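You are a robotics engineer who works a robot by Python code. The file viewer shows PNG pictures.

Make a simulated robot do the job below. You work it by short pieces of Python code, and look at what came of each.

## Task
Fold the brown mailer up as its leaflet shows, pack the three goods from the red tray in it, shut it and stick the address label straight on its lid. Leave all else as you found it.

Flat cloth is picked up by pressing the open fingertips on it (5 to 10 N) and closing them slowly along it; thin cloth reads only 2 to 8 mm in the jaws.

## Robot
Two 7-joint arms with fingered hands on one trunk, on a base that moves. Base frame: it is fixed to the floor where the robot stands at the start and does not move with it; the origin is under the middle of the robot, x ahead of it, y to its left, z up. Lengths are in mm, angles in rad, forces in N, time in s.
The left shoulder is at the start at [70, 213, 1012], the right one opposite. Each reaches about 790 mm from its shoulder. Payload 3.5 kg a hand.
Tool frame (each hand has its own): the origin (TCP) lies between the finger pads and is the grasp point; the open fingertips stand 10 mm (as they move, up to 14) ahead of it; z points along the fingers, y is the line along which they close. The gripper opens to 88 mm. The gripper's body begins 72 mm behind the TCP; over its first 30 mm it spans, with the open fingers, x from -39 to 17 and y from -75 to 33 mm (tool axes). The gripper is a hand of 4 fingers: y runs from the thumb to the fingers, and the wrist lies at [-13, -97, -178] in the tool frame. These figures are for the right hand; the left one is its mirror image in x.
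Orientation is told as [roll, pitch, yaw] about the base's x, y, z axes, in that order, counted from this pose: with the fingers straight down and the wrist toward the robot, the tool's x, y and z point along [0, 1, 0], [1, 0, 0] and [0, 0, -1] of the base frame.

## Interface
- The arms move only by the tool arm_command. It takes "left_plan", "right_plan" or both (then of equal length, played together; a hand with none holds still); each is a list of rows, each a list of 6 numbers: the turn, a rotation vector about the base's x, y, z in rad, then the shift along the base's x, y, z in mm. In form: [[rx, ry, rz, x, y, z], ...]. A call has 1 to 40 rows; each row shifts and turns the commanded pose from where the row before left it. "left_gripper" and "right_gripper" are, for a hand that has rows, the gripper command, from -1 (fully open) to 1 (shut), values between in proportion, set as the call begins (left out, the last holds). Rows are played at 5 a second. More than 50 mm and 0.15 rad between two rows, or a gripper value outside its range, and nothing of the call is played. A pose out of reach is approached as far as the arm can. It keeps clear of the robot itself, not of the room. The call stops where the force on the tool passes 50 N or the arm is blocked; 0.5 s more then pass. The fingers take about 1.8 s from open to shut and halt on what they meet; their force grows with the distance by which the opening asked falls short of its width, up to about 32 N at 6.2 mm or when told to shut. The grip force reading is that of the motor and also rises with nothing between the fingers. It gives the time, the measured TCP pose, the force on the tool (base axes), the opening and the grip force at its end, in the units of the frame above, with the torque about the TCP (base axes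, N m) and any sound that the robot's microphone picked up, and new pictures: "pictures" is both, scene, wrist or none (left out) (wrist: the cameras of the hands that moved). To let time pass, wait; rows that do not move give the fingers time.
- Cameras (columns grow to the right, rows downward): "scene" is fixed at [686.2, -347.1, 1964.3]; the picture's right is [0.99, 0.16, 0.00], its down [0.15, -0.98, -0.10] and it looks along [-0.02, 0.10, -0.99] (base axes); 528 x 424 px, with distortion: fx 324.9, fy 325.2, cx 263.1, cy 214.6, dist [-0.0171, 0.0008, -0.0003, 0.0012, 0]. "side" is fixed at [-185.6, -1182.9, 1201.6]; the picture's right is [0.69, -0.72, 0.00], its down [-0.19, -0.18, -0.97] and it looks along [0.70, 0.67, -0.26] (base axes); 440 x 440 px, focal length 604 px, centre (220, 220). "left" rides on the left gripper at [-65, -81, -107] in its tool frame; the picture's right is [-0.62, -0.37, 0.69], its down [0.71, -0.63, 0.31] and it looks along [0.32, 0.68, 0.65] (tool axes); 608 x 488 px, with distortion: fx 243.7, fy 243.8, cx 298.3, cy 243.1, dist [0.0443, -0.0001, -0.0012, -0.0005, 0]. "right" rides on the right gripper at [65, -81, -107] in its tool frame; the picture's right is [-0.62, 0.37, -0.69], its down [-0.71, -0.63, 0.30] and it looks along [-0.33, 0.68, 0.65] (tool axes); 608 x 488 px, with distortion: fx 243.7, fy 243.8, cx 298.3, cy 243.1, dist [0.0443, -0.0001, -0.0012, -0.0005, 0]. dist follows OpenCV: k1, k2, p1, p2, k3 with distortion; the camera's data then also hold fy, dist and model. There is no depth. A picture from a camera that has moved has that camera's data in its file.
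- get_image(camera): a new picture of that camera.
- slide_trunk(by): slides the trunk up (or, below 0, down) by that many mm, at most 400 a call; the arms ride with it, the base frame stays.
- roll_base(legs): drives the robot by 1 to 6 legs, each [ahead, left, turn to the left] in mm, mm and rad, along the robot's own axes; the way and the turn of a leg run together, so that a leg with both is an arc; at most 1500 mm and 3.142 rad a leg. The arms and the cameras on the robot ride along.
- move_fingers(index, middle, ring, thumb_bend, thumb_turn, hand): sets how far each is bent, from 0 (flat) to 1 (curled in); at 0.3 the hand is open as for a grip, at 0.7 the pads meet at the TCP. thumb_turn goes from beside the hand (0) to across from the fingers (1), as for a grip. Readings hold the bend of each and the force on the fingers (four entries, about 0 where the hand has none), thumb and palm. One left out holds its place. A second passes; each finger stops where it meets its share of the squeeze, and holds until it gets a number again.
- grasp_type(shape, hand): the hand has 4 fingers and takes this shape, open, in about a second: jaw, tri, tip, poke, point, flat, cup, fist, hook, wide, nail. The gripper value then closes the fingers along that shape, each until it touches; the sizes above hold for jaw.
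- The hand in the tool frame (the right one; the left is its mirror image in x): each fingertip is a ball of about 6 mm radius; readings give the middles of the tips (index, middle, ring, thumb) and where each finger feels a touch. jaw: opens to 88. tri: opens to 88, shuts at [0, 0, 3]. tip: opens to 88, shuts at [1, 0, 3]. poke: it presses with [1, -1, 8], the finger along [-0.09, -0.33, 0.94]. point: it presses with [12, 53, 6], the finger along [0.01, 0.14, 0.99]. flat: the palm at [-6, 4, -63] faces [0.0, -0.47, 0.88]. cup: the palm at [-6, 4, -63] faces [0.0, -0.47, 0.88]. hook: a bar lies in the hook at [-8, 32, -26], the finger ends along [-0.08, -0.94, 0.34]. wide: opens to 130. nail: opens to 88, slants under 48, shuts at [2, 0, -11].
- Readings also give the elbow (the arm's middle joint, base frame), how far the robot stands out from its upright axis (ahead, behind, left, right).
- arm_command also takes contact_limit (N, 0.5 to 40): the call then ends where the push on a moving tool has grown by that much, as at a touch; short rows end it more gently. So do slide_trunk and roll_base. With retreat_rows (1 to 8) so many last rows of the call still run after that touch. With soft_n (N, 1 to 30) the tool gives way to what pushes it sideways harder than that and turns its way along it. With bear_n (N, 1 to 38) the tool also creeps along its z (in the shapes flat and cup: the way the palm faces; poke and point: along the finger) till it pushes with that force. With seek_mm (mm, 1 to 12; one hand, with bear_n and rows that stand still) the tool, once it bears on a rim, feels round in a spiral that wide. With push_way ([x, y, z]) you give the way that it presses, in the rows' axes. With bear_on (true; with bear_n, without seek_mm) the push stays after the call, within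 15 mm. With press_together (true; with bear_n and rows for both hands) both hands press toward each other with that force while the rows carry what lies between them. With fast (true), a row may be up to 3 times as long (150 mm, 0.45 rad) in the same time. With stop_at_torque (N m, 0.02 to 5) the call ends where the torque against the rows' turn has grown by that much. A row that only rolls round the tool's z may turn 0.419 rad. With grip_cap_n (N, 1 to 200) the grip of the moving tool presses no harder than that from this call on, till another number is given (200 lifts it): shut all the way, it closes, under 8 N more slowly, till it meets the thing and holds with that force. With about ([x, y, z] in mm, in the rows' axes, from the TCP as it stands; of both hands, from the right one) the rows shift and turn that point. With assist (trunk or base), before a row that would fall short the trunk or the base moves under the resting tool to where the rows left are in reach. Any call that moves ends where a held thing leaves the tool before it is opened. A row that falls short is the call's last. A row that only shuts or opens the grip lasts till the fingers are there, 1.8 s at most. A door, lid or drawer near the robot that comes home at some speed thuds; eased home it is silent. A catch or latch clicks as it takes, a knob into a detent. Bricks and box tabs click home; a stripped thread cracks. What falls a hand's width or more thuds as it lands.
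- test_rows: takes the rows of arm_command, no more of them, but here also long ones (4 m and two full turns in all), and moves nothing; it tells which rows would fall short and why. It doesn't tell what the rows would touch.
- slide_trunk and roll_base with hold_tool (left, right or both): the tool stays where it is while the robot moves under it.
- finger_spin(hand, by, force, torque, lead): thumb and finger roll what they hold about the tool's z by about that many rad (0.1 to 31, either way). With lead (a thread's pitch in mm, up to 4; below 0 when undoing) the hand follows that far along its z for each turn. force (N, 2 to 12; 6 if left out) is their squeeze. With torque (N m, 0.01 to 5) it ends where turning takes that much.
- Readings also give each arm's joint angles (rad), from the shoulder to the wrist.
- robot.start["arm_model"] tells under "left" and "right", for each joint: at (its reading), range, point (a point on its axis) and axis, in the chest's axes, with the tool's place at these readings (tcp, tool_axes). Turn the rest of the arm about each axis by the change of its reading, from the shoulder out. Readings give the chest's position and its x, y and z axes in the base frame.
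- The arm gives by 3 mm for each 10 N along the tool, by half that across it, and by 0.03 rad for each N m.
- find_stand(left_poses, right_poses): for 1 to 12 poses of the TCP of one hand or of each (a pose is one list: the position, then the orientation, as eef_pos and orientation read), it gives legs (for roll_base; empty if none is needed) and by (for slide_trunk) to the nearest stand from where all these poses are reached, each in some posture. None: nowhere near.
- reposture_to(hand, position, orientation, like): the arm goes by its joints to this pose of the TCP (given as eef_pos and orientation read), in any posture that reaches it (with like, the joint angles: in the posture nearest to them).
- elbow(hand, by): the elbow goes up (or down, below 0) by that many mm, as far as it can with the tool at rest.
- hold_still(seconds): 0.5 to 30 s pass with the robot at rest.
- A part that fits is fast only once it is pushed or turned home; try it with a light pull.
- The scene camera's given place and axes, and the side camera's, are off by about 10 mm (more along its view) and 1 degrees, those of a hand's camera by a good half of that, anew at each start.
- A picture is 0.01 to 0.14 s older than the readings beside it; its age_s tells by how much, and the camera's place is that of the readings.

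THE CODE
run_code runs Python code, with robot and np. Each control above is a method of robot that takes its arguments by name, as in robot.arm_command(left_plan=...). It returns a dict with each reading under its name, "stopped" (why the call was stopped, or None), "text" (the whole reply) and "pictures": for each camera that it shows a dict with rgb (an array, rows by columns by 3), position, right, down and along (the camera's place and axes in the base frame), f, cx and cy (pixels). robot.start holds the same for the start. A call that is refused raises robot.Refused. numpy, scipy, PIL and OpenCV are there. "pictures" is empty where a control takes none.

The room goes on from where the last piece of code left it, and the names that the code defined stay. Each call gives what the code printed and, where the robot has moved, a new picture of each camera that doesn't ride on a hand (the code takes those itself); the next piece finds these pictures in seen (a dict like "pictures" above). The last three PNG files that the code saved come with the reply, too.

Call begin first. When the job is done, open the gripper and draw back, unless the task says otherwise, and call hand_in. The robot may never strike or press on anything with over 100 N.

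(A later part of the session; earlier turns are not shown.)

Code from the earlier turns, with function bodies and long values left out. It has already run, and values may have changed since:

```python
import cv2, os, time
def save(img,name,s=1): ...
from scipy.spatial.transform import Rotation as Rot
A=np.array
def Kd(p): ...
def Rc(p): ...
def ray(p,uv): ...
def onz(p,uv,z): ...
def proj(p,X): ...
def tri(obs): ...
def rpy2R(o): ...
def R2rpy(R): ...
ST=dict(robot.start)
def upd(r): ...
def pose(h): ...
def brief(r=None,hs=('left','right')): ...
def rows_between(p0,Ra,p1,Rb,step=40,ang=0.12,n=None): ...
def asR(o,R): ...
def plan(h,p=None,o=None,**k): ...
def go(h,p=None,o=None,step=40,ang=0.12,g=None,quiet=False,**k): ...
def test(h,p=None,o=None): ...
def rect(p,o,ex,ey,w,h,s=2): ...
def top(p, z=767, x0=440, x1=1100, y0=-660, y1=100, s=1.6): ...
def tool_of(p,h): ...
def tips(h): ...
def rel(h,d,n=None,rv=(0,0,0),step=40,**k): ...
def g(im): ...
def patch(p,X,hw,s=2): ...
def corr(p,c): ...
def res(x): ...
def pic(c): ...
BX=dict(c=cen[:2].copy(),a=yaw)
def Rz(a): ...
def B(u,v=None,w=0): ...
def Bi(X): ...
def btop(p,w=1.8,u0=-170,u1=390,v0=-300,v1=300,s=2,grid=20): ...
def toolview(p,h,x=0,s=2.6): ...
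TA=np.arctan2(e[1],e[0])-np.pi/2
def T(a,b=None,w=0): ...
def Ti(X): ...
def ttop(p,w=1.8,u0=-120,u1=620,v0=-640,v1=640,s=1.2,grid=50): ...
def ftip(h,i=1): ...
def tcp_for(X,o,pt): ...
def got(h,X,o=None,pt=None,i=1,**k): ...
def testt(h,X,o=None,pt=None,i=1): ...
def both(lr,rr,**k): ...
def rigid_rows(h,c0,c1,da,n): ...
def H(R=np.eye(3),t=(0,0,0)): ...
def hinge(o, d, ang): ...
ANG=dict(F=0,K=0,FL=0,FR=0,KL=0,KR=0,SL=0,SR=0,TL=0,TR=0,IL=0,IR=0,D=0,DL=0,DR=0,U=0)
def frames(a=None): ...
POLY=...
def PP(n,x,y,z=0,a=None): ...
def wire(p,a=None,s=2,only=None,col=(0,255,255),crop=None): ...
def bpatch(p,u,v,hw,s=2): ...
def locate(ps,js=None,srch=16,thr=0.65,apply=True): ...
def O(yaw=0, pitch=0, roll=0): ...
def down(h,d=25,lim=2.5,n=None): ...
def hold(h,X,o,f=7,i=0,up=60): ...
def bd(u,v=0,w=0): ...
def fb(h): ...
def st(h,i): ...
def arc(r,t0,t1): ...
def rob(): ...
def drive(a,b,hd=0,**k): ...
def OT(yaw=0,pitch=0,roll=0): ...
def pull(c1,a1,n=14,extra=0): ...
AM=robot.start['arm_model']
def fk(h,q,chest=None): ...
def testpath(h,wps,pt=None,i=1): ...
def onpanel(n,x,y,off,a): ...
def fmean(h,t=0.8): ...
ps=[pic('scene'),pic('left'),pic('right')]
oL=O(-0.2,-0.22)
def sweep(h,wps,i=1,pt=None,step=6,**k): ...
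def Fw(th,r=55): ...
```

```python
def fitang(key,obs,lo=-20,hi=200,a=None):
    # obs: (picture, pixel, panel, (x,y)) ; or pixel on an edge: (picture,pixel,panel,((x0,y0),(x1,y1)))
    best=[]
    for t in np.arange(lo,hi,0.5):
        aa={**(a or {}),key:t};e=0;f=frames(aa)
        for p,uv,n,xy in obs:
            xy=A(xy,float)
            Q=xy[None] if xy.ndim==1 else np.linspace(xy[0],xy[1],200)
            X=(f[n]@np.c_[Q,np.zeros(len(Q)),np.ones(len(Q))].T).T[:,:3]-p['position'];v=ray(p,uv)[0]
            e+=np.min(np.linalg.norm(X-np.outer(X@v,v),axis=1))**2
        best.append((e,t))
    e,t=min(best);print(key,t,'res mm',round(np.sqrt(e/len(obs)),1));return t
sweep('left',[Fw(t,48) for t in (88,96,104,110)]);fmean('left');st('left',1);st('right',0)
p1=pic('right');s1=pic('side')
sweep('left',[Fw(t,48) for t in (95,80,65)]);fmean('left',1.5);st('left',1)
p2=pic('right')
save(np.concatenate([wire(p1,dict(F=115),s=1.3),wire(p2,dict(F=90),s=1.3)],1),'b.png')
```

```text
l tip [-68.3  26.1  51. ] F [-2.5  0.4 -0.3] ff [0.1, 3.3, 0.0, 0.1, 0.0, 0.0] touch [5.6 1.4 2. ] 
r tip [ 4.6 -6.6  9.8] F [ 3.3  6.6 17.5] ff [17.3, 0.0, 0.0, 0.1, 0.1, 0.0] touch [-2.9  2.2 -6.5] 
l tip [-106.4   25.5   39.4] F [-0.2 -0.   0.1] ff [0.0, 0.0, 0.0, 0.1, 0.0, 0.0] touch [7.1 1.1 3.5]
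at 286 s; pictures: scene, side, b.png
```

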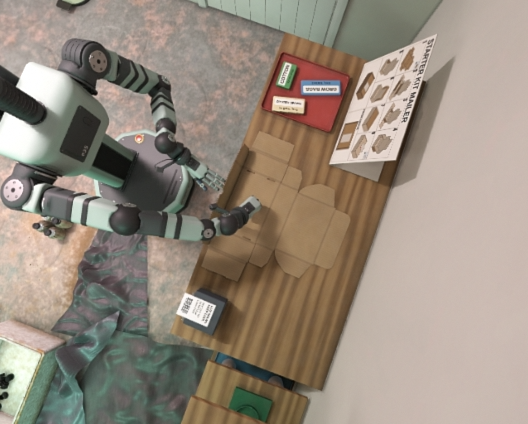

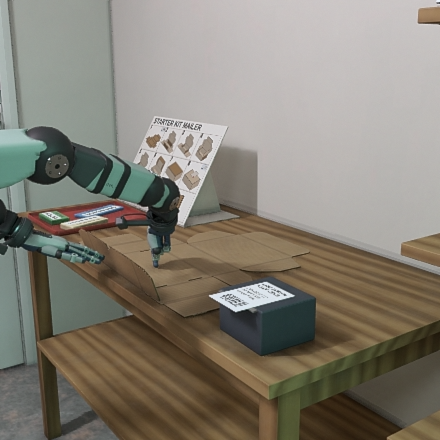

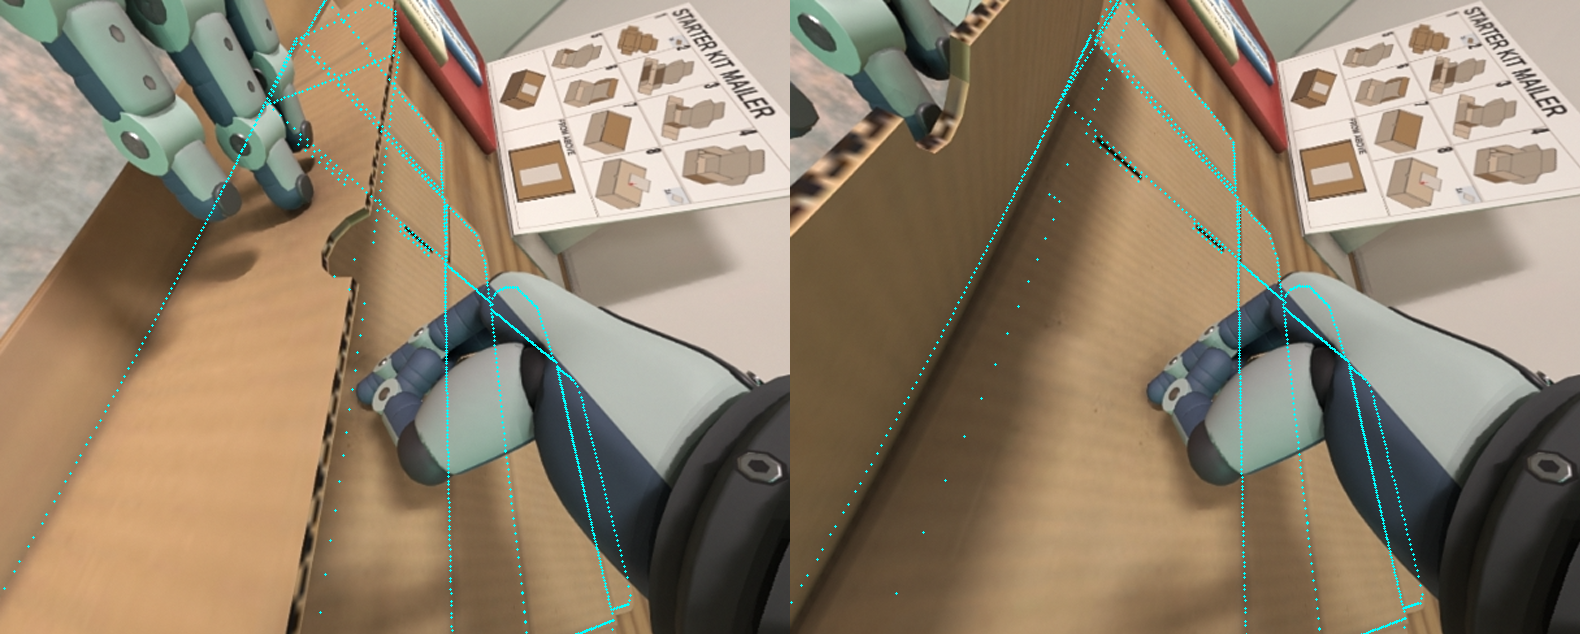

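```python
eF=((72.5,-120),(72.5,120))
fitang('F',[(p1,(352/1.3,290/1.3),'F',eF),(p1,(303/1.3,560/1.3),'F',eF)])
fitang('F',[(p2,((880-790)/1.3,142/1.3),'F',eF)])
got('left',B(-150,25,45),oL,quiet=True)
p3=pic('right');fmean('left',10);p4=pic('right')
save(np.concatenate([wire(p3,dict(F=70),s=1.3),wire(p4,dict(F=70),s=1.3)],1),'b.png')
```

```text
F 110.0 res mm 0.2
F 73.5 res mm 0.2
at 297 s; pictures: scene, side, b.png
```

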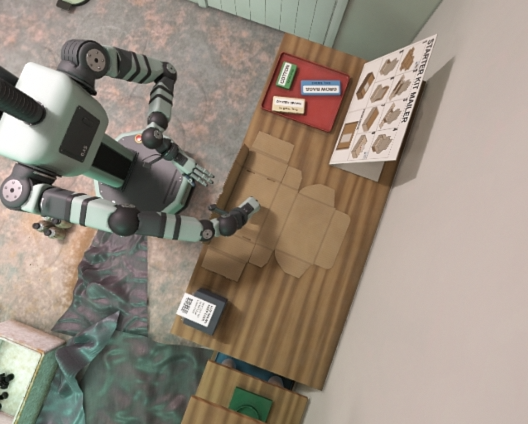

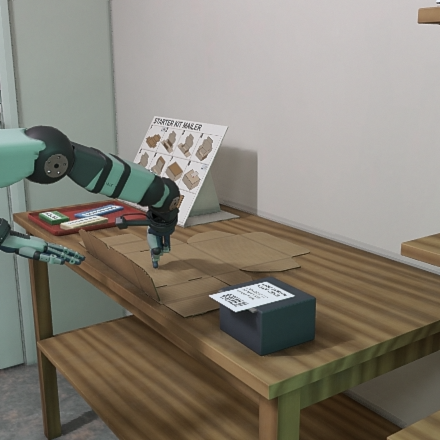

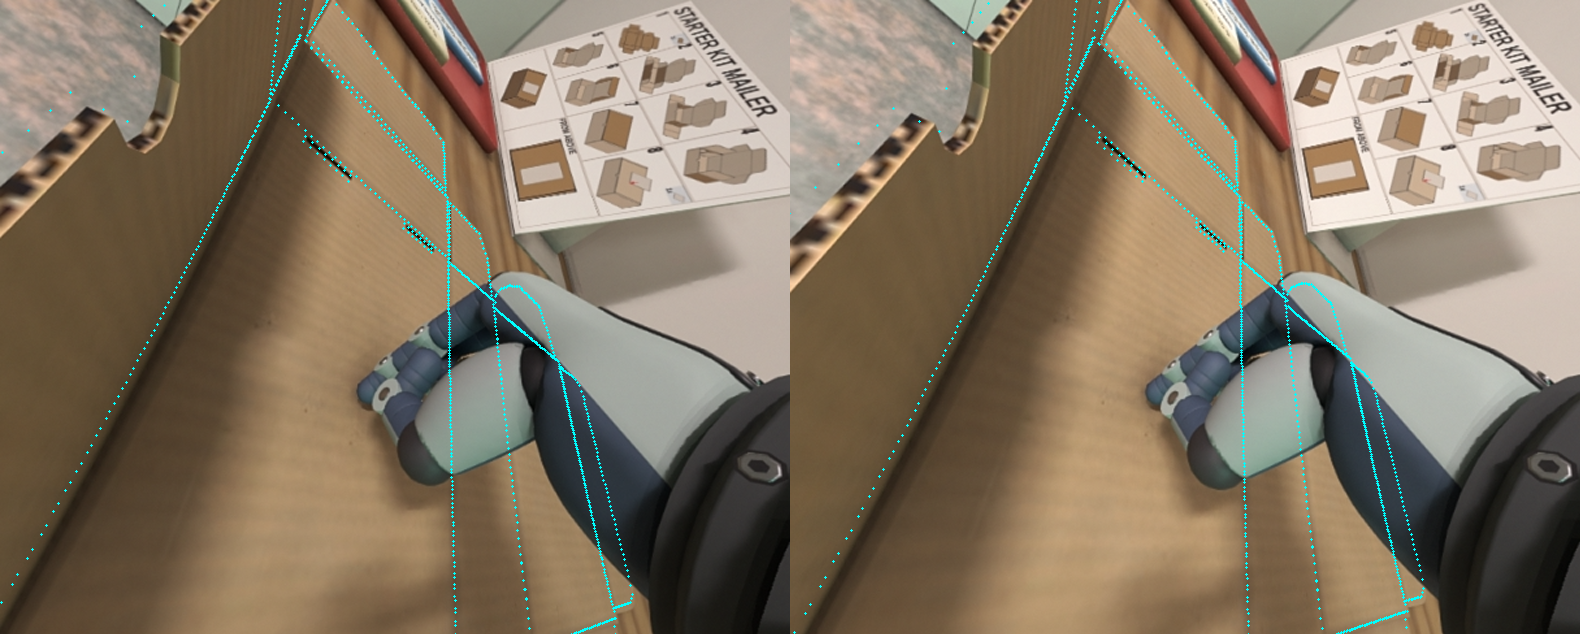

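```python
ANG['F']=73
rel('right',[0,0,90],step=20)
got('right',B(-20,-230,200),O(0.4),i=0,quiet=True)
upd(robot.grasp_type(shape='jaw',hand='left'))
OBST={'tray':((12,298),(283,530),35),'leaf':((330,530),(168,600),300),'block':((-5,150),(-565,-422),70),'wall':((572,700),(-900,900),900)}
def outline(a=None,step=6,fill=False):
    f=frames(a);out=[]
    for n,Pl in POLY.items():
        Pl=A(Pl,float);Q=np.concatenate([np.linspace(Pl[i],Pl[(i+1)%len(Pl)],max(2,int(np.linalg.norm(Pl[i]-Pl[(i+1)%len(Pl)])/step))) for i in range(len(Pl))])
        out.append((f[n]@np.c_[Q,np.zeros(len(Q)),np.ones(len(Q))].T).T[:,:3])
    return np.concatenate(out)
def obst_dist(X,r=0):
    Y=Ti(X);o={}
    for n,((a0,a1),(b0,b1),hh) in OBST.items():
        d=np.c_[np.maximum(0,np.maximum(a0-Y[:,0],Y[:,0]-a1)),np.maximum(0,np.maximum(b0-Y[:,1],Y[:,1]-b1)),np.maximum(0,Y[:,2]-hh)]
        o[n]=float((np.linalg.norm(d,axis=1)-r).min())
    return o
def boxpath_clear(wps):
    sv=dict(BX);cur=A([*Ti(B(0,0))[:2],BX['a']-TA]);best={}
    for w in wps:
        for s in np.linspace(0,1,20):
            x=cur+(A(w)-cur)*s;BX['c']=T(x[0],x[1])[:2];BX['a']=TA+x[2]
            for k,v in obst_dist(outline()).items(): best[k]=min(best.get(k,1e9),round(v))
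        cur=A(w)
    BX.update(sv);print(best)
locate([pic('scene'),pic('right')],js=[0,1,2,3,4,6,9,10,11,13,15,16,17,18,19,20,21])
boxpath_clear([(75,-40,-0.05),(70,-35,-0.6),(70,-10,-1.1),(75,-10,-1.571)])
print(rob())
```

```text
n 29 shift [ 0.676  0.329 -0.008] med res 0.5809303868895412
table frame [101.275 -77.983] -0.04670754120795911
{'tray': 38, 'leaf': 31, 'block': 31, 'wall': 96}
(array([-542.1,  -78.7]), np.float64(-0.002))
at 301 s; pictures: scene, side
```

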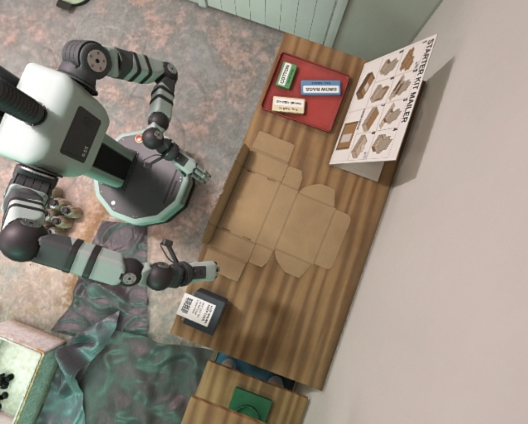

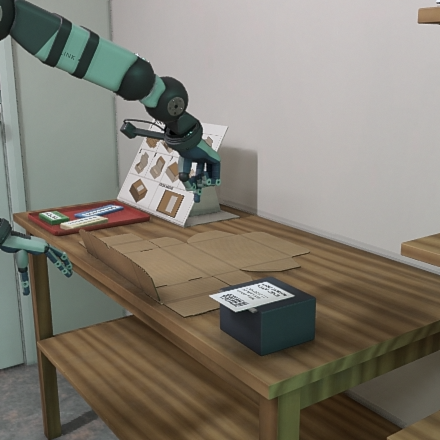

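```python
got('left',B(-190,40,150),O(0,-0.25),pt=[0,0,0],quiet=True)
drive(-490,-40)
locate([pic('scene'),pic('left')],js=[0,1,2,3,4,6,9,10,11,13,15,16,17,18,19,20,21])
def boxpose(): return A([*Ti(B(0,0))[:2],BX['a']-TA])
def carry_wps(p,R,wps,n=1):
    pl=Bi(p);Rl=Rz(-BX['a'])@R;cur=boxpose();out=[]
    for w in wps:
        w=A(w,float);m=max(n,int(np.ceil(abs(w[2]-cur[2])/0.1)))
        for s in np.linspace(0,1,m+1)[1:]:
            x=cur+(w-cur)*s;Rb=Rz(TA+x[2]);out.append((T(x[0],x[1])+Rb@pl,Rb@Rl))
        cur=w
    return out
WP=[(75,-40,-0.05),(70,-35,-0.6),(70,-10,-1.1),(75,-10,-1.571)]
Xg=PP('F',45,-40);Rg=O(0,-0.25)
Z3=[0,0,0]
testpath('left',[(PP('F',100,-40),Rg),(Xg,Rg)]+carry_wps(Xg,Rg,WP),pt=Z3)
go('left',PP('F',100,-40),Rg,g=-0.1)
save(wire(pic('left')),'a.png')
```

```text
robot (array([-489.1,  -39.3]), np.float64(0.004)) None
n 27 shift [ 1.08   0.844 -0.001] med res 1.3619400443379845
table frame [102.393 -77.19 ] -0.04773440935980583
left ([1, 2, 3, 4, 5, 6, 7, 8, 9, 10, 11, 12, 13, 14, 15, 16, 17, 18, 19, 20], 'left hand would fall short: row 6, 7, 8, 9, 10, 11, 12, 13, 14, 15, 16, 17, 18, 19, 20 (row 6: joint 3, 7 at its end (1 is at the shoulder); short by 9.0 mm and 0.087 rad; another posture of the arm reaches the last pose; with assist the robot looks for a place from which the rows are in reach)')
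left pos [530.8, -140.2, 854.7] ori [0.007, -0.252, -0.252] F [-0.7, -0.4, -0.9] w 52.5 gf 0.0 ff [0.0, 0.0, 0.0, 0.1, 0.1, 0.0]
at 306 s; pictures: scene, side, a.png
```

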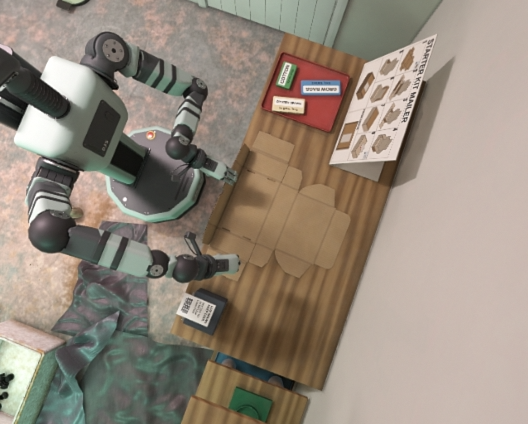

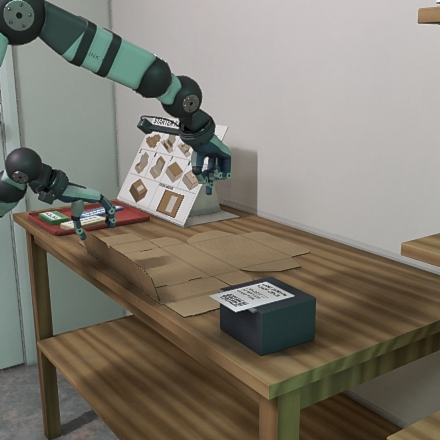

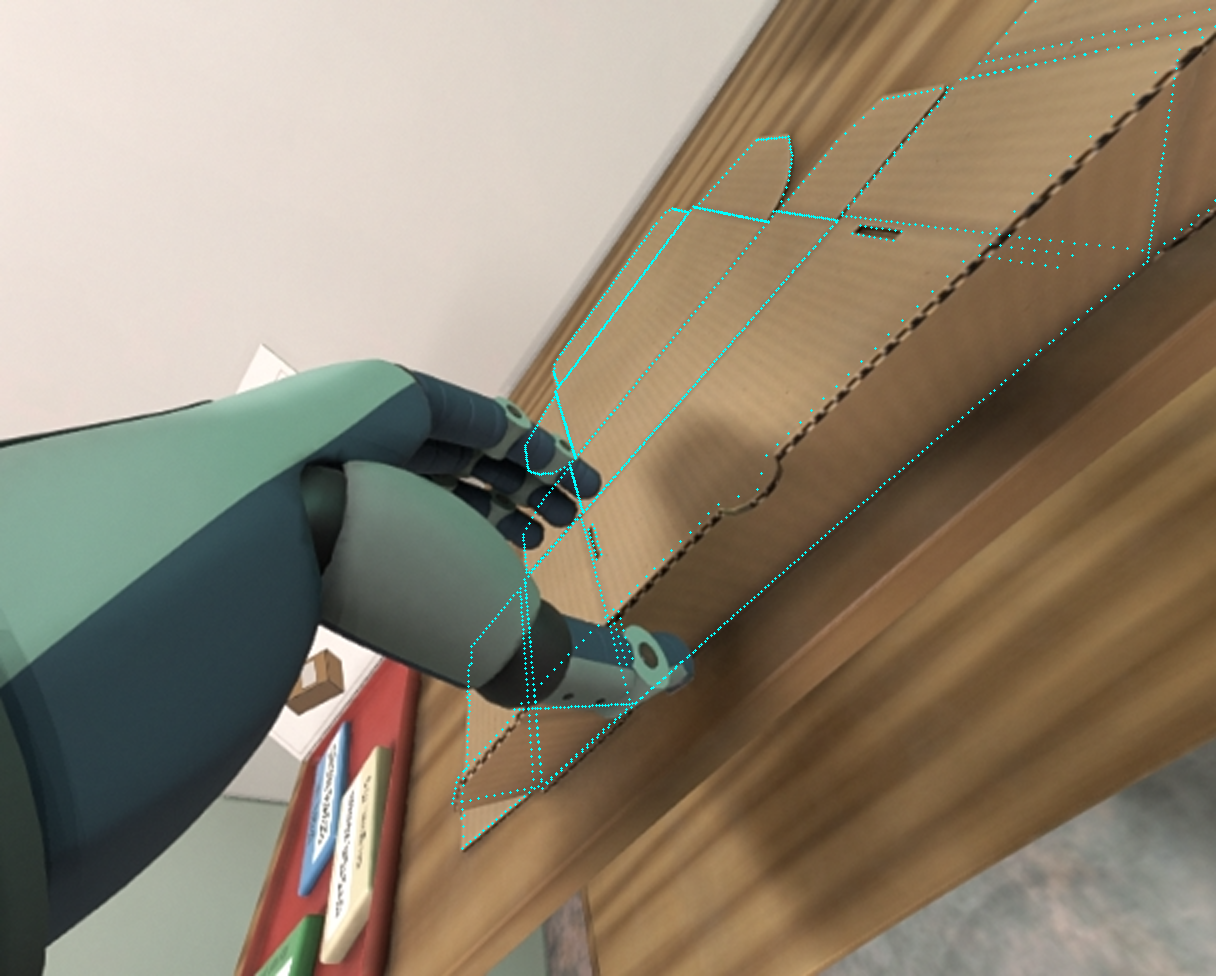

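```python
print(ST['left_joint angles'],ST['right_joint angles'])
RNG=A(AM['left']['range']);
def ik(h,p,R,q0,chest=None,it=60,null=0.3):
    q=A(q0,float).copy();mid=RNG.mean(1);half=(RNG[:,1]-RNG[:,0])/2
    for k in range(it):
        Tt,pts,ax=fk(h,q,chest);e=np.r_[(p-Tt[:3,3])/300,Rot.from_matrix(R@Tt[:3,:3].T).as_rotvec()]
        J=np.r_[np.cross(ax,Tt[:3,3]-pts).T/300,ax.T];Ji=J.T@np.linalg.inv(J@J.T+1e-3*np.eye(6))
        x=(q-mid)/half;gr=-(x**5+0.15*x)/half
        dq=Ji@e+(null if k<it-8 else 0)*(np.eye(7)-Ji@J)@gr
        m=np.abs(dq).max();dq*=min(1,0.4/max(m,1e-9));q=np.clip(q+dq,RNG[:,0],RNG[:,1])
    Tt,pts,ax=fk(h,q,chest)
    err=np.linalg.norm(p-Tt[:3,3])+300*np.linalg.norm(Rot.from_matrix(R@Tt[:3,:3].T).as_rotvec())
    return q,err,np.minimum(q-RNG[:,0],RNG[:,1]-q).min(),pts
def chest_at(a=None,b=None,hd=None,dz=0):
    (a0,b0),h0=rob();C=H(A(ST['chest axes']).T,ST['chest position'])
    a=a0 if a is None else a;b=b0 if b is None else b;hd=h0 if hd is None else hd
    return H(Rz(hd),T(a,b,dz))@np.linalg.inv(H(Rz(h0),T(a0,b0)))@C
rs=np.random.RandomState(0)
def postures(h,wps,pt=Z3,chest=None,n=10,show=4):
    out=[]
    for t in range(n):
        q=A(ST[h+'_joint angles']) if t==0 else RNG[:,0]+(RNG[:,1]-RNG[:,0])*rs.uniform(.15,.85,7)
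        qs=[];ms=[];el=[];bad=0
        for k,(X,R) in enumerate(wps):
            q,err,m,pts=ik(h,A(X)-R@A(pt,float),R,q,chest,it=60 if k==0 else 20)
            if err>4: bad+=1
            if k==0 and bad: break
            qs.append(q);ms.append(m);el.append(pts[3])
        if qs and not any(np.abs(qs[0]-o[2][0]).max()<0.3 for o in out): out.append((bad,-min(ms),qs,el))
    out.sort(key=lambda o:o[:2])
    for o in out[:show]: print('bad',o[0],'margin',round(-o[1],2),'q0',o[2][0].round(2),'q1',o[2][-1].round(2),'elbow',Ti(o[3][0]).round(),Ti(o[3][-1]).round())
    return out
t0=time.time();ps_=postures('left',[(PP('F',100,-40),Rg),(Xg,Rg)]+carry_wps(Xg,Rg,WP)[::2]);print(time.time()-t0)
```

```text
[0.757, 0.271, 2.14, 2.107, -0.206, 1.778, -2.351] [2.517, 0.246, 0.035, 1.491, -0.112, -0.447, -0.464]
bad 0 margin 0.34 q0 [ 2.23 -0.05  0.93  2.05  1.06  0.51  0.44] q1 [ 1.75  0.46  0.71  1.03 -0.17 -0.93 -1.59] elbow [-181.  138.  460.] [-152.  291.  320.]
bad 7 margin 0.0 q0 [ 0.82  0.29  2.04  2.09 -0.39  1.78 -2.43] q1 [-0.06 -0.4   2.57  2.1   0.21  1.88 -3.  ] elbow [-202.  235.  105.] [-416.   45.   27.]
2.795233726501465
at 306 s; pictures: none, as the robot has not moved
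```

```python
def repost(h,X,R,q,pt=Z3):
    p=A(X)-R@A(pt,float)
    qq,err,m,_=ik(h,p,R,q)
    r=upd(robot.reposture_to(hand=h,position=list(map(float,p)),orientation=list(map(float,R2rpy(R))),like=list(map(float,qq))))
    brief(r,[h]);print(r[h+'_joint angles'],'wanted',qq.round(2));return r
go('left',T(-40,60,230),Rg)
repost('left',T(-20,40,200),Rg,ps_[0][2][0])
testpath('left',[(PP('F',100,-40),Rg),(Xg,Rg)]+carry_wps(Xg,Rg,WP),pt=Z3)
```

```text
left pos [519.7, -83.2, 935.0] ori [-0.007, -0.254, -0.252] F [-0.2, -0.2, 0.5] w 48.0 gf 0.0 ff [0.1, 0.0, 0.1, 0.1, 0.0, 0.0]
left pos [528.7, -66.7, 959.5] ori [-0.002, -0.249, -0.25] F [0.7, 0.3, -0.3] w 48.0 gf 0.1 ff [0.0, 0.0, 0.1, 0.0, 0.0, 0.1]
[2.541, 0.316, 0.983, 2.274, 1.037, 0.307, 0.25] wanted [2.54 0.3  0.97 2.26 1.03 0.3  0.25]
left every row is in reach
at 311 s; pictures: scene, side
```

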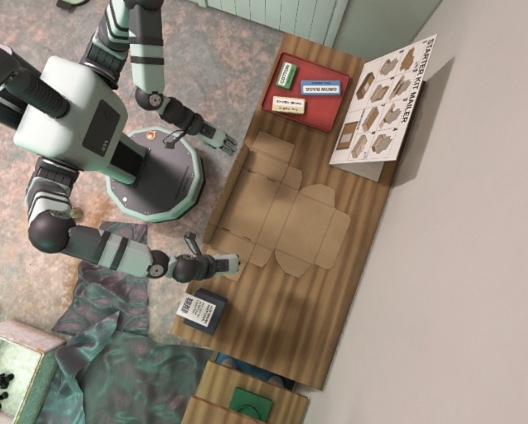

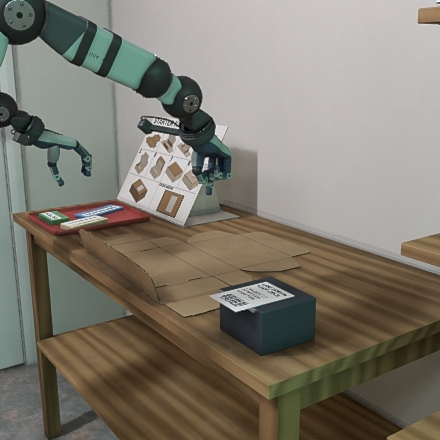

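```python
ANG['F']=72
go('left',PP('F',110,-40),Rg,quiet=True);go('left',PP('F',45,-40),Rg,step=15,quiet=True)
r=rel('left',[0,0,0],n=8,left_gripper=1,grip_cap_n=15);brief(r,['left'])
def carry(h,wps,**k):
    w=carry_wps(*pose(h),wps);r=sweep(h,w,pt=Z3,step=10,**k)
    if not r['stopped']: x=wps[-1];BX['c']=T(x[0],x[1])[:2];BX['a']=TA+x[2]
    brief(r,[h]);return r
carry('left',WP[:2])
p=pic('scene');locate([p],srch=20);save(ttop(p),'a.png')
```

```text
left pos [543.7, -145.3, 804.9] ori [0.001, -0.25, -0.256] F [0.4, -0.2, 0.9] w 0.0 gf 14.9 ff [6.4, 5.4, 3.2, 0.1, 15.0, 0.0]
left pos [567.0, -66.1, 804.9] ori [0.001, -0.253, -0.81] F [-0.6, -1.0, -0.6] w 0.0 gf 15.0 ff [10.7, 4.7, 0.6, 0.0, 16.0, 0.0]
too few 0
at 323 s; pictures: scene, side, a.png
```

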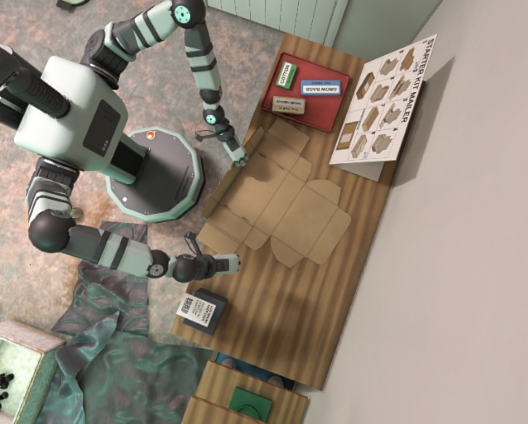

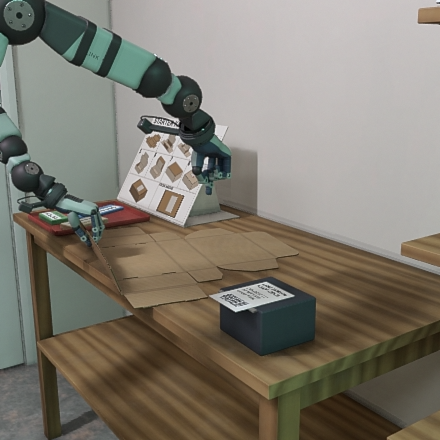

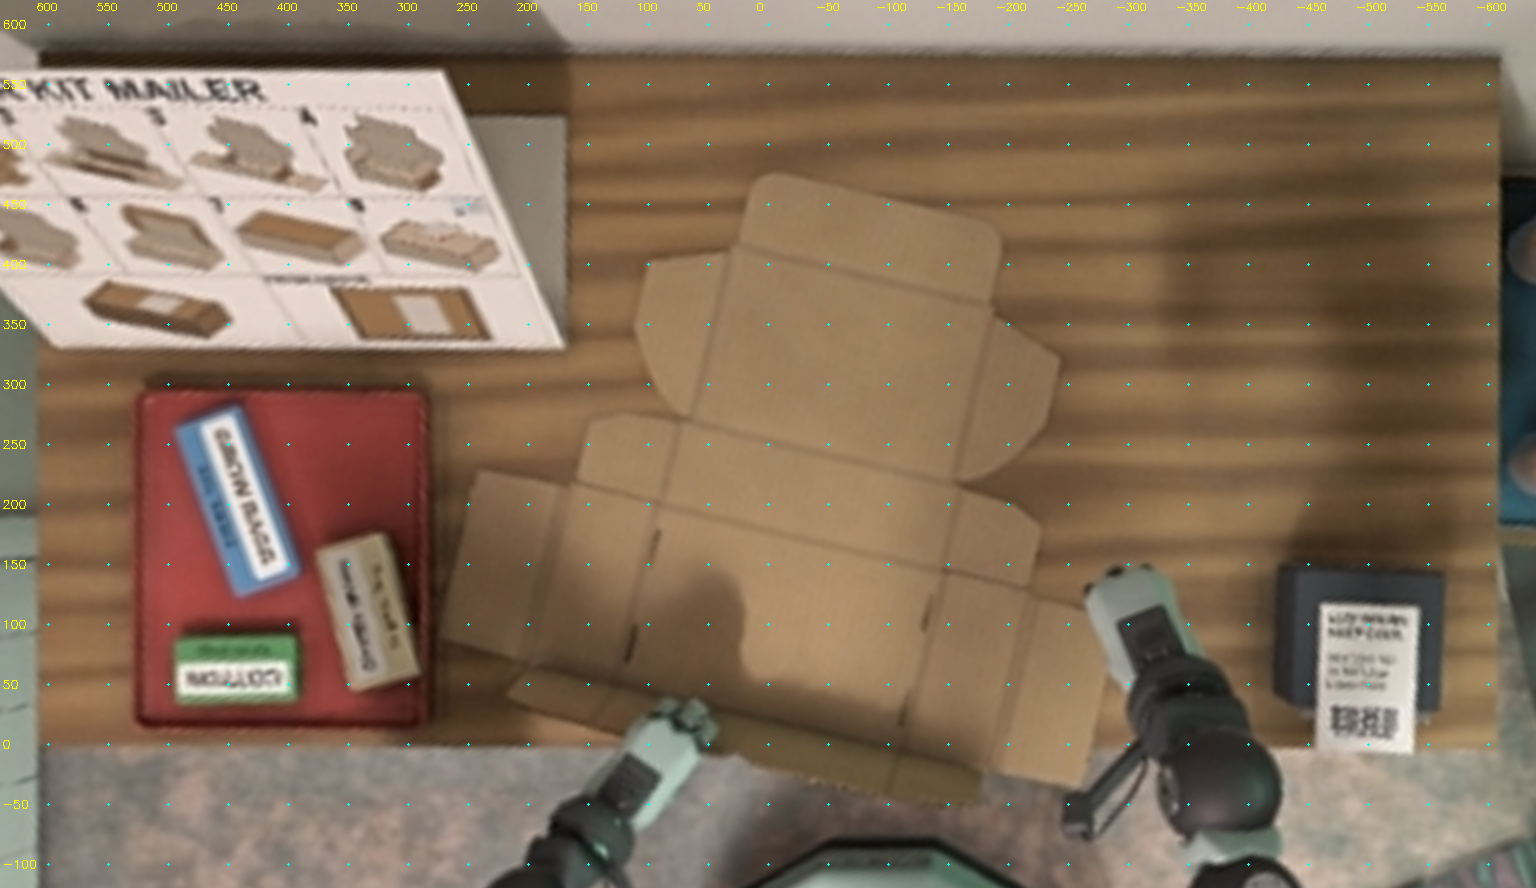

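```python
def setbox(a,b,yw): BX['c']=T(a,b)[:2];BX['a']=TA+yw
JS=[0,1,2,3,4,6,9,10,11,13,15,16,17,18,19,20,21]
setbox(96.7,-8.8,-0.24);locate([p],js=JS)
print(ST['left_fingertips'],Bi(tips('left')))
r=rel('left',[0,0,0],n=5,left_gripper=1,grip_cap_n=30);brief(r,['left']);print(ST['left_fingertips'])
rel('left',Rz(TA)@A([0,-25,0]),n=4);setbox(*(boxpose()+A([0,-25,0])))
p=pic('scene');locate([p],js=JS,srch=30);save(ttop(p),'a.png')
save(wire(pic('left')),'b.png')
```

```text
n 14 shift [-0.34  -0.676  0.007] med res 0.47097459867488567
table frame [96.209 -9.376] -0.23288300936813477
[[-5.9, 4.5, 4.7], [8.1, 1.3, 3.1], [22.1, -3.8, -1.2], [-1.0, -7.5, 1.8]] [[-85.812  31.796  41.97 ]
 [-83.969  46.107  42.732]
 [-84.469  61.334  45.632]
 [-95.521  40.857  41.779]]
left pos [566.9, -66.3, 805.2] ori [0.0, -0.252, -0.811] F [-0.1, 0.1, -0.7] w 0.0 gf 29.9 ff [17.7, 9.8, 2.3, 0.0, 29.4, 0.0]
[[-3.8, 4.2, 2.2], [8.0, 0.3, 2.8], [22.2, -4.9, -1.0], [-1.0, -7.5, 1.8]]
n 15 shift [-0.411  3.091  0.039] med res 0.39017417611665905
table frame [ 96.522 -31.273] -0.19386519051903534
at 325 s; pictures: scene, side, a.png, b.png
```

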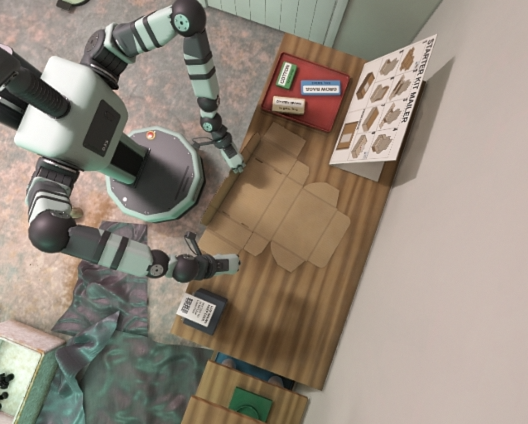

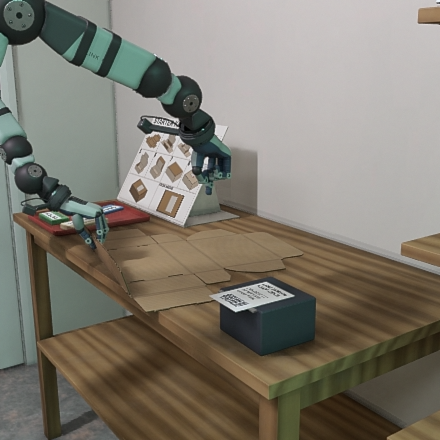

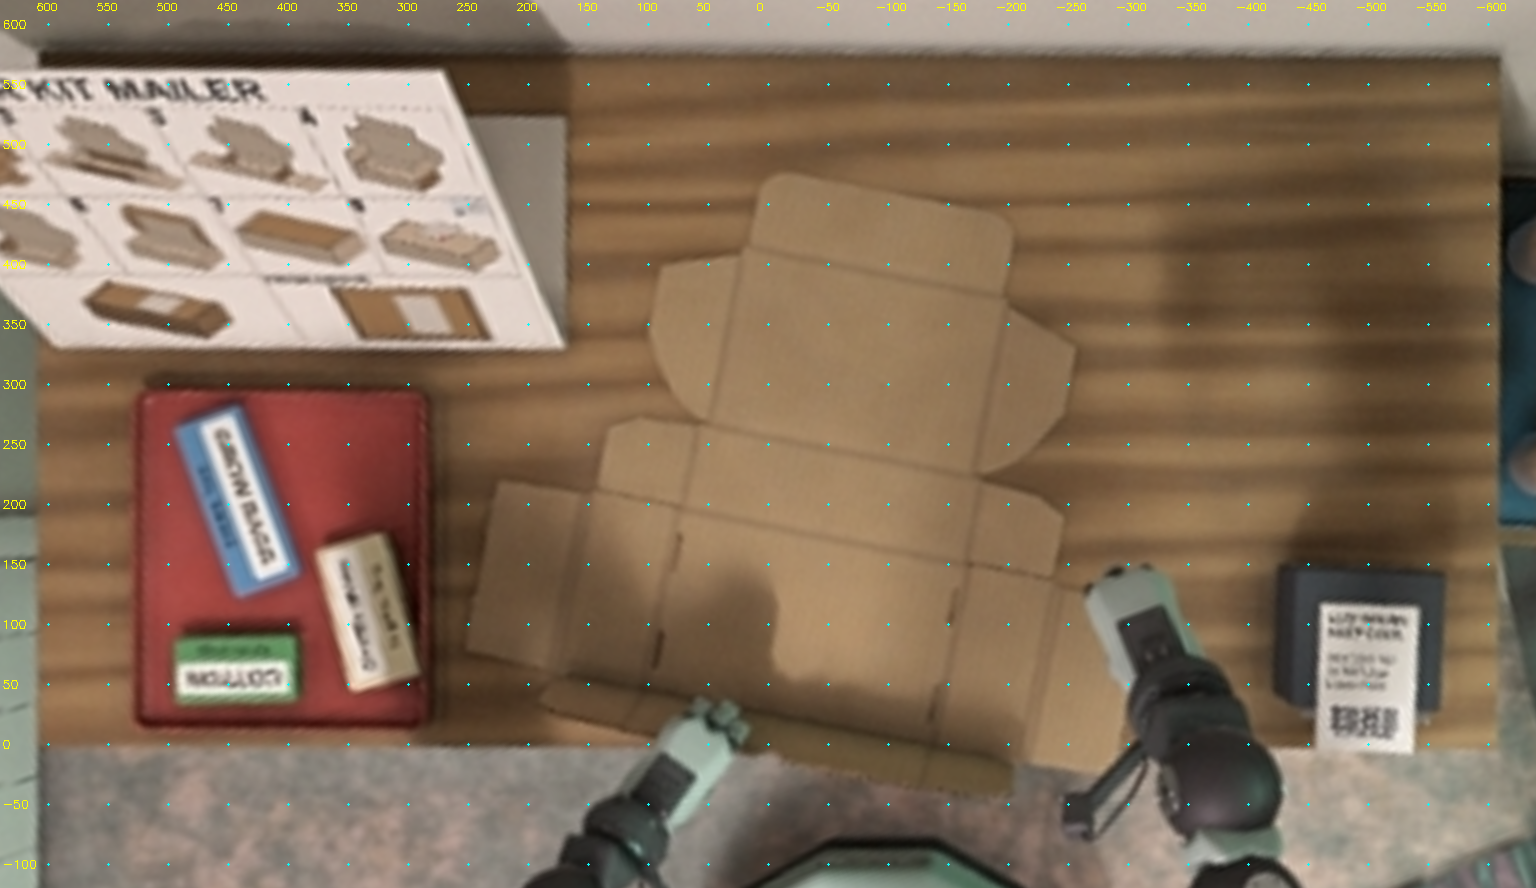

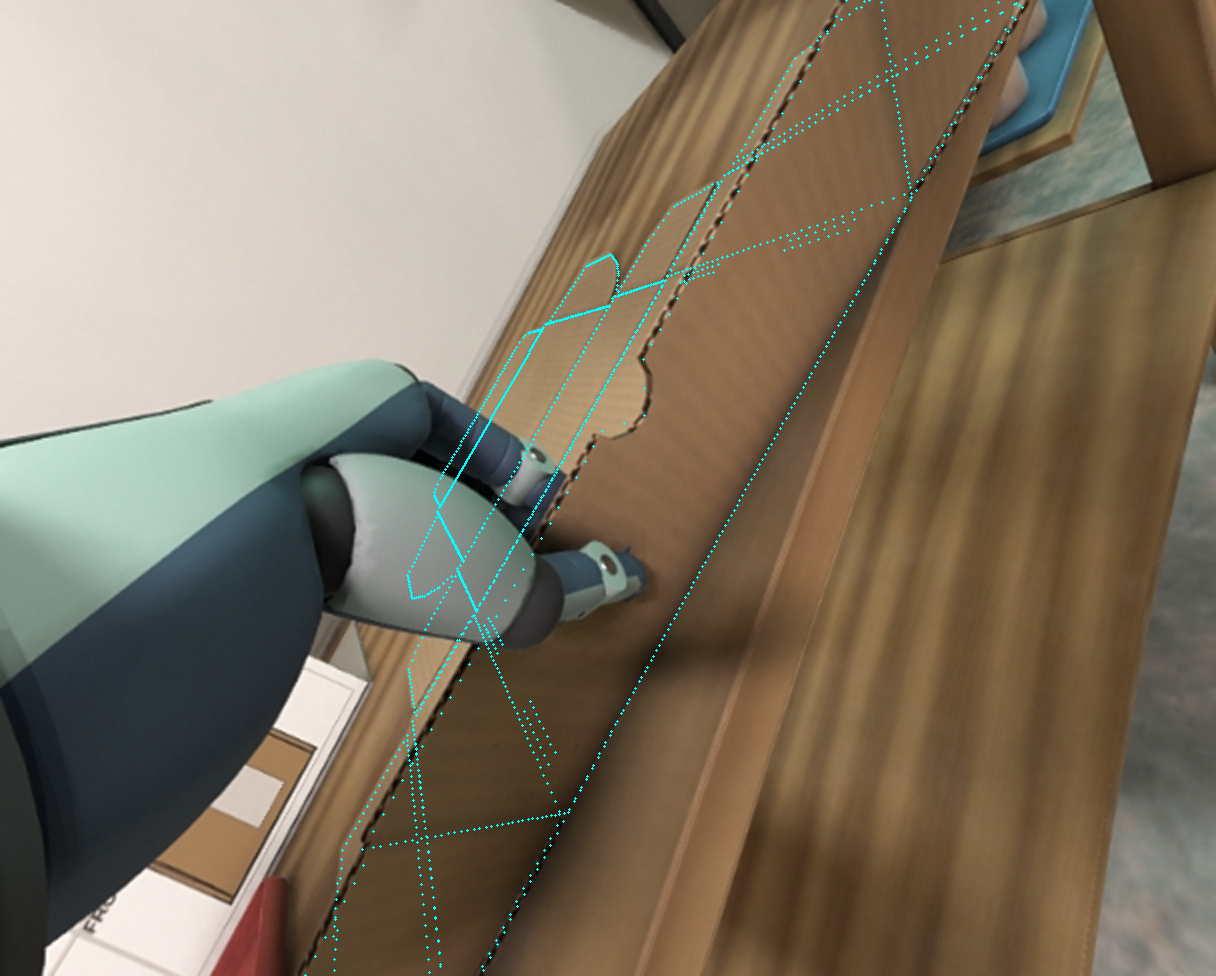

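```python
WP=[(78,-42,-0.45),(72,-35,-0.7),(70,-12,-1.1),(75,-10,-1.571)]
boxpath_clear(WP)
oR=OT(0,0)
pL=Bi(pose('left')[0]);print(pL)
def bpt(x,pl): return T(x[0],x[1])+Rz(TA+x[2])@A(pl,float)
pR=A([78,-240,7.])
testpath('right',[(B(88,-240,60),oR),(B(88,-240,7),oR)]+[(bpt(x,pR),oR) for x in WP],i=0)
got('right',B(86,-240,60),oR,i=0,quiet=True);got('right',B(86,-240,22),oR,i=0,quiet=True);down('right',22,1.5);st('right',0)
r=rel('right',bd(-8),n=4,bear_n=1.5,push_way=[0,0,-1]);st('right',0)
def turn2(x1,lead1,wR=None,n=12,**k):
    x0=boxpose();pl,Rl=pose('left');pr=tips('right')[0];pl0=Bi(pl);pr0=Bi(pr)
    y0=R2rpy(Rl)[2];y1=TA+x1[2]+lead1
    Lr=[];Rr=[];ql,qr=pl,pr
    for s in np.linspace(0,1,n+1)[1:]:
        x=x0+(A(x1)-x0)*s
        a=bpt(x,pl0+(A([pL[0],pL[1],pl0[2]])-pl0)*s);b=bpt(x,pr0+(A([pR[0],pR[1],pr0[2] if wR is None else wR])-pr0)*s)
        Lr.append(np.r_[0,0,(y1-y0)/n,a-ql]);Rr.append(np.r_[0,0,0,b-qr]);ql,qr=a,b
    r=both(Lr,Rr,**k);setbox(*x1);st('right',0);brief(r,['left'])
    p=pic('scene');locate([p],js=JS,srch=25);return p
p=turn2(WP[0],-0.3)
save(ttop(p),'a.png')
```

```text
{'tray': 32, 'leaf': 32, 'block': 30, 'wall': 94}
[-88.33   39.783  44.7  ]
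right every row is in reach
r tip [  87.2 -240.5    7.1] F [1.4 0.2 0.3] ff [0.3, 0.0, 0.1, 0.1, 0.0, 0.0] touch [-6.8  3.5 -4.1] STOP
r tip [  78.  -240.     5.7] F [-1.3  0.8  1.6] ff [2.5, 0.0, 0.0, 0.0, 0.0, 0.0] touch [ 1.9  3.1 -4.3] 
r tip [  79.8 -237.6    5.2] F [ 0.6 -0.3  1.7] ff [2.0, 0.0, 0.0, 0.1, 0.1, 0.1] touch [-1.2  0.7 -4.9] 
left pos [560.1, -82.5, 805.5] ori [-0.001, -0.248, -0.953] F [-0.4, 0.6, -0.5] w 0.0 gf 30.2 ff [17.1, 11.0, 2.1, 0.0, 30.4, 0.0]
n 13 shift [-0.183  2.108  0.013] med res 0.2911944807211242
table frame [ 78.752 -40.022] -0.4365193297592318
at 335 s; pictures: scene, side, a.png
```

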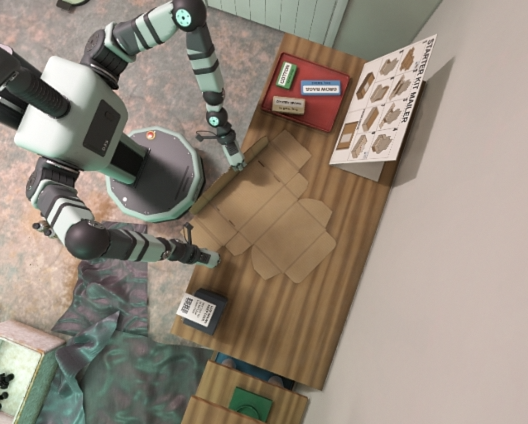

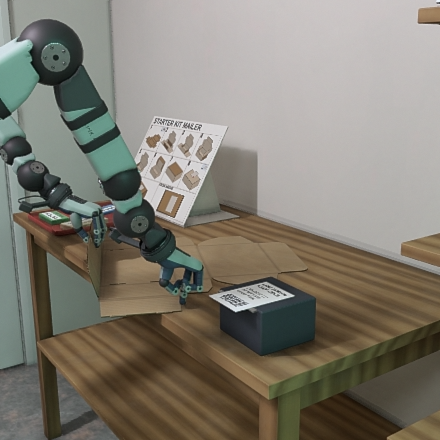

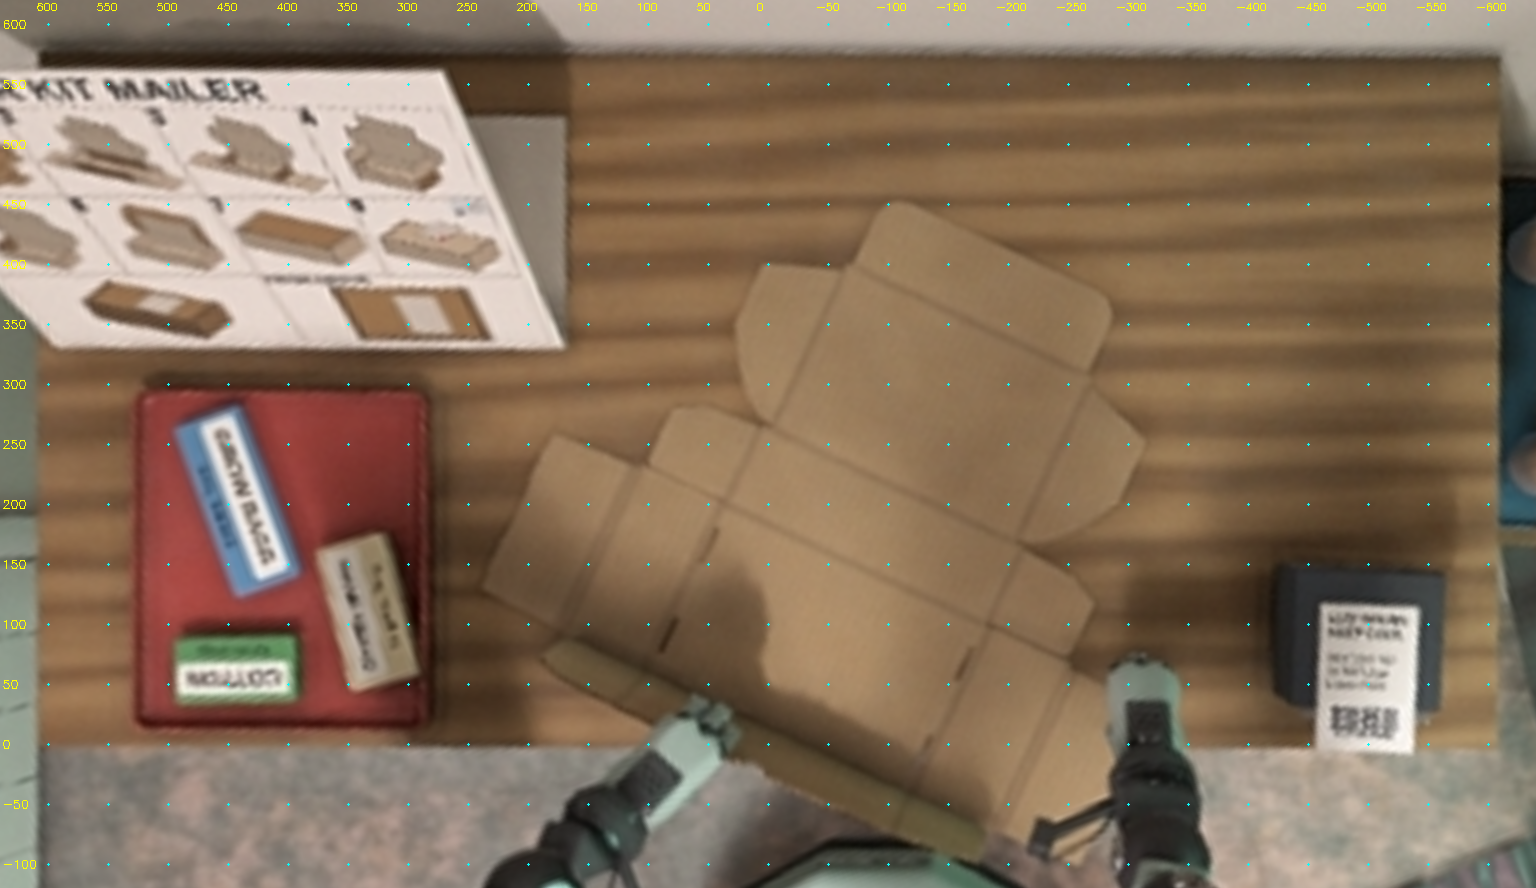

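```python
p=turn2((74,-37,-0.655),-0.25,n=10);print(Ti(tips('right')[0]))
if abs(boxpose()[2]+0.655)<0.05 and Ti(tips('right')[0])[0]<-7:
    rel('right',[0,0,-6],n=3,contact_limit=3);st('right',0)
    pR=A([81,-240,0.])
    p=turn2(WP[2],-0.15,n=18)
save(ttop(p,u0=-250),'a.png')
```

```text
r tip [  78.9 -240.3    5.4] F [0.9 0.3 0.6] ff [1.0, 0.0, 0.0, 0.0, 0.0, 0.0] touch [-5.  -1.2 -1.8] 
left pos [574.4, -69.4, 804.6] ori [-0.004, -0.256, -1.11] F [-0.3, 0.8, 2.0] w 0.0 gf 30.1 ff [16.2, 10.1, 2.9, 0.0, 29.6, 0.0]
n 14 shift [-1.212  1.136  0.015] med res 0.3987008773777916
table frame [ 73.731 -35.361] -0.6401964682040046
[  -9.834 -275.636    5.416]
r tip [  76.6 -244.     0.4] F [-0.8 -2.1  1.4] ff [3.5, 0.0, 0.0, 0.0, 0.0, 0.0] touch [1.9 5.6 0.2] 
r tip [  81.7 -240.5    0. ] F [ 0.7 -0.2 -0.2] ff [0.9, 0.0, 0.0, 0.0, 0.0, 0.0] touch [-4.5  0.2  1.1] 
left pos [620.1, -40.7, 805.1] ori [0.0, -0.257, -1.456] F [-0.6, 0.6, 3.2] w 0.0 gf 29.4 ff [13.8, 10.4, 5.9, 0.1, 30.8, 0.0]
n 11 shift [-0.104  4.329  0.015] med res 0.34895398868819427
table frame [73.81  -9.944] -1.0849747260940155
at 342 s; pictures: scene, side, a.png
```

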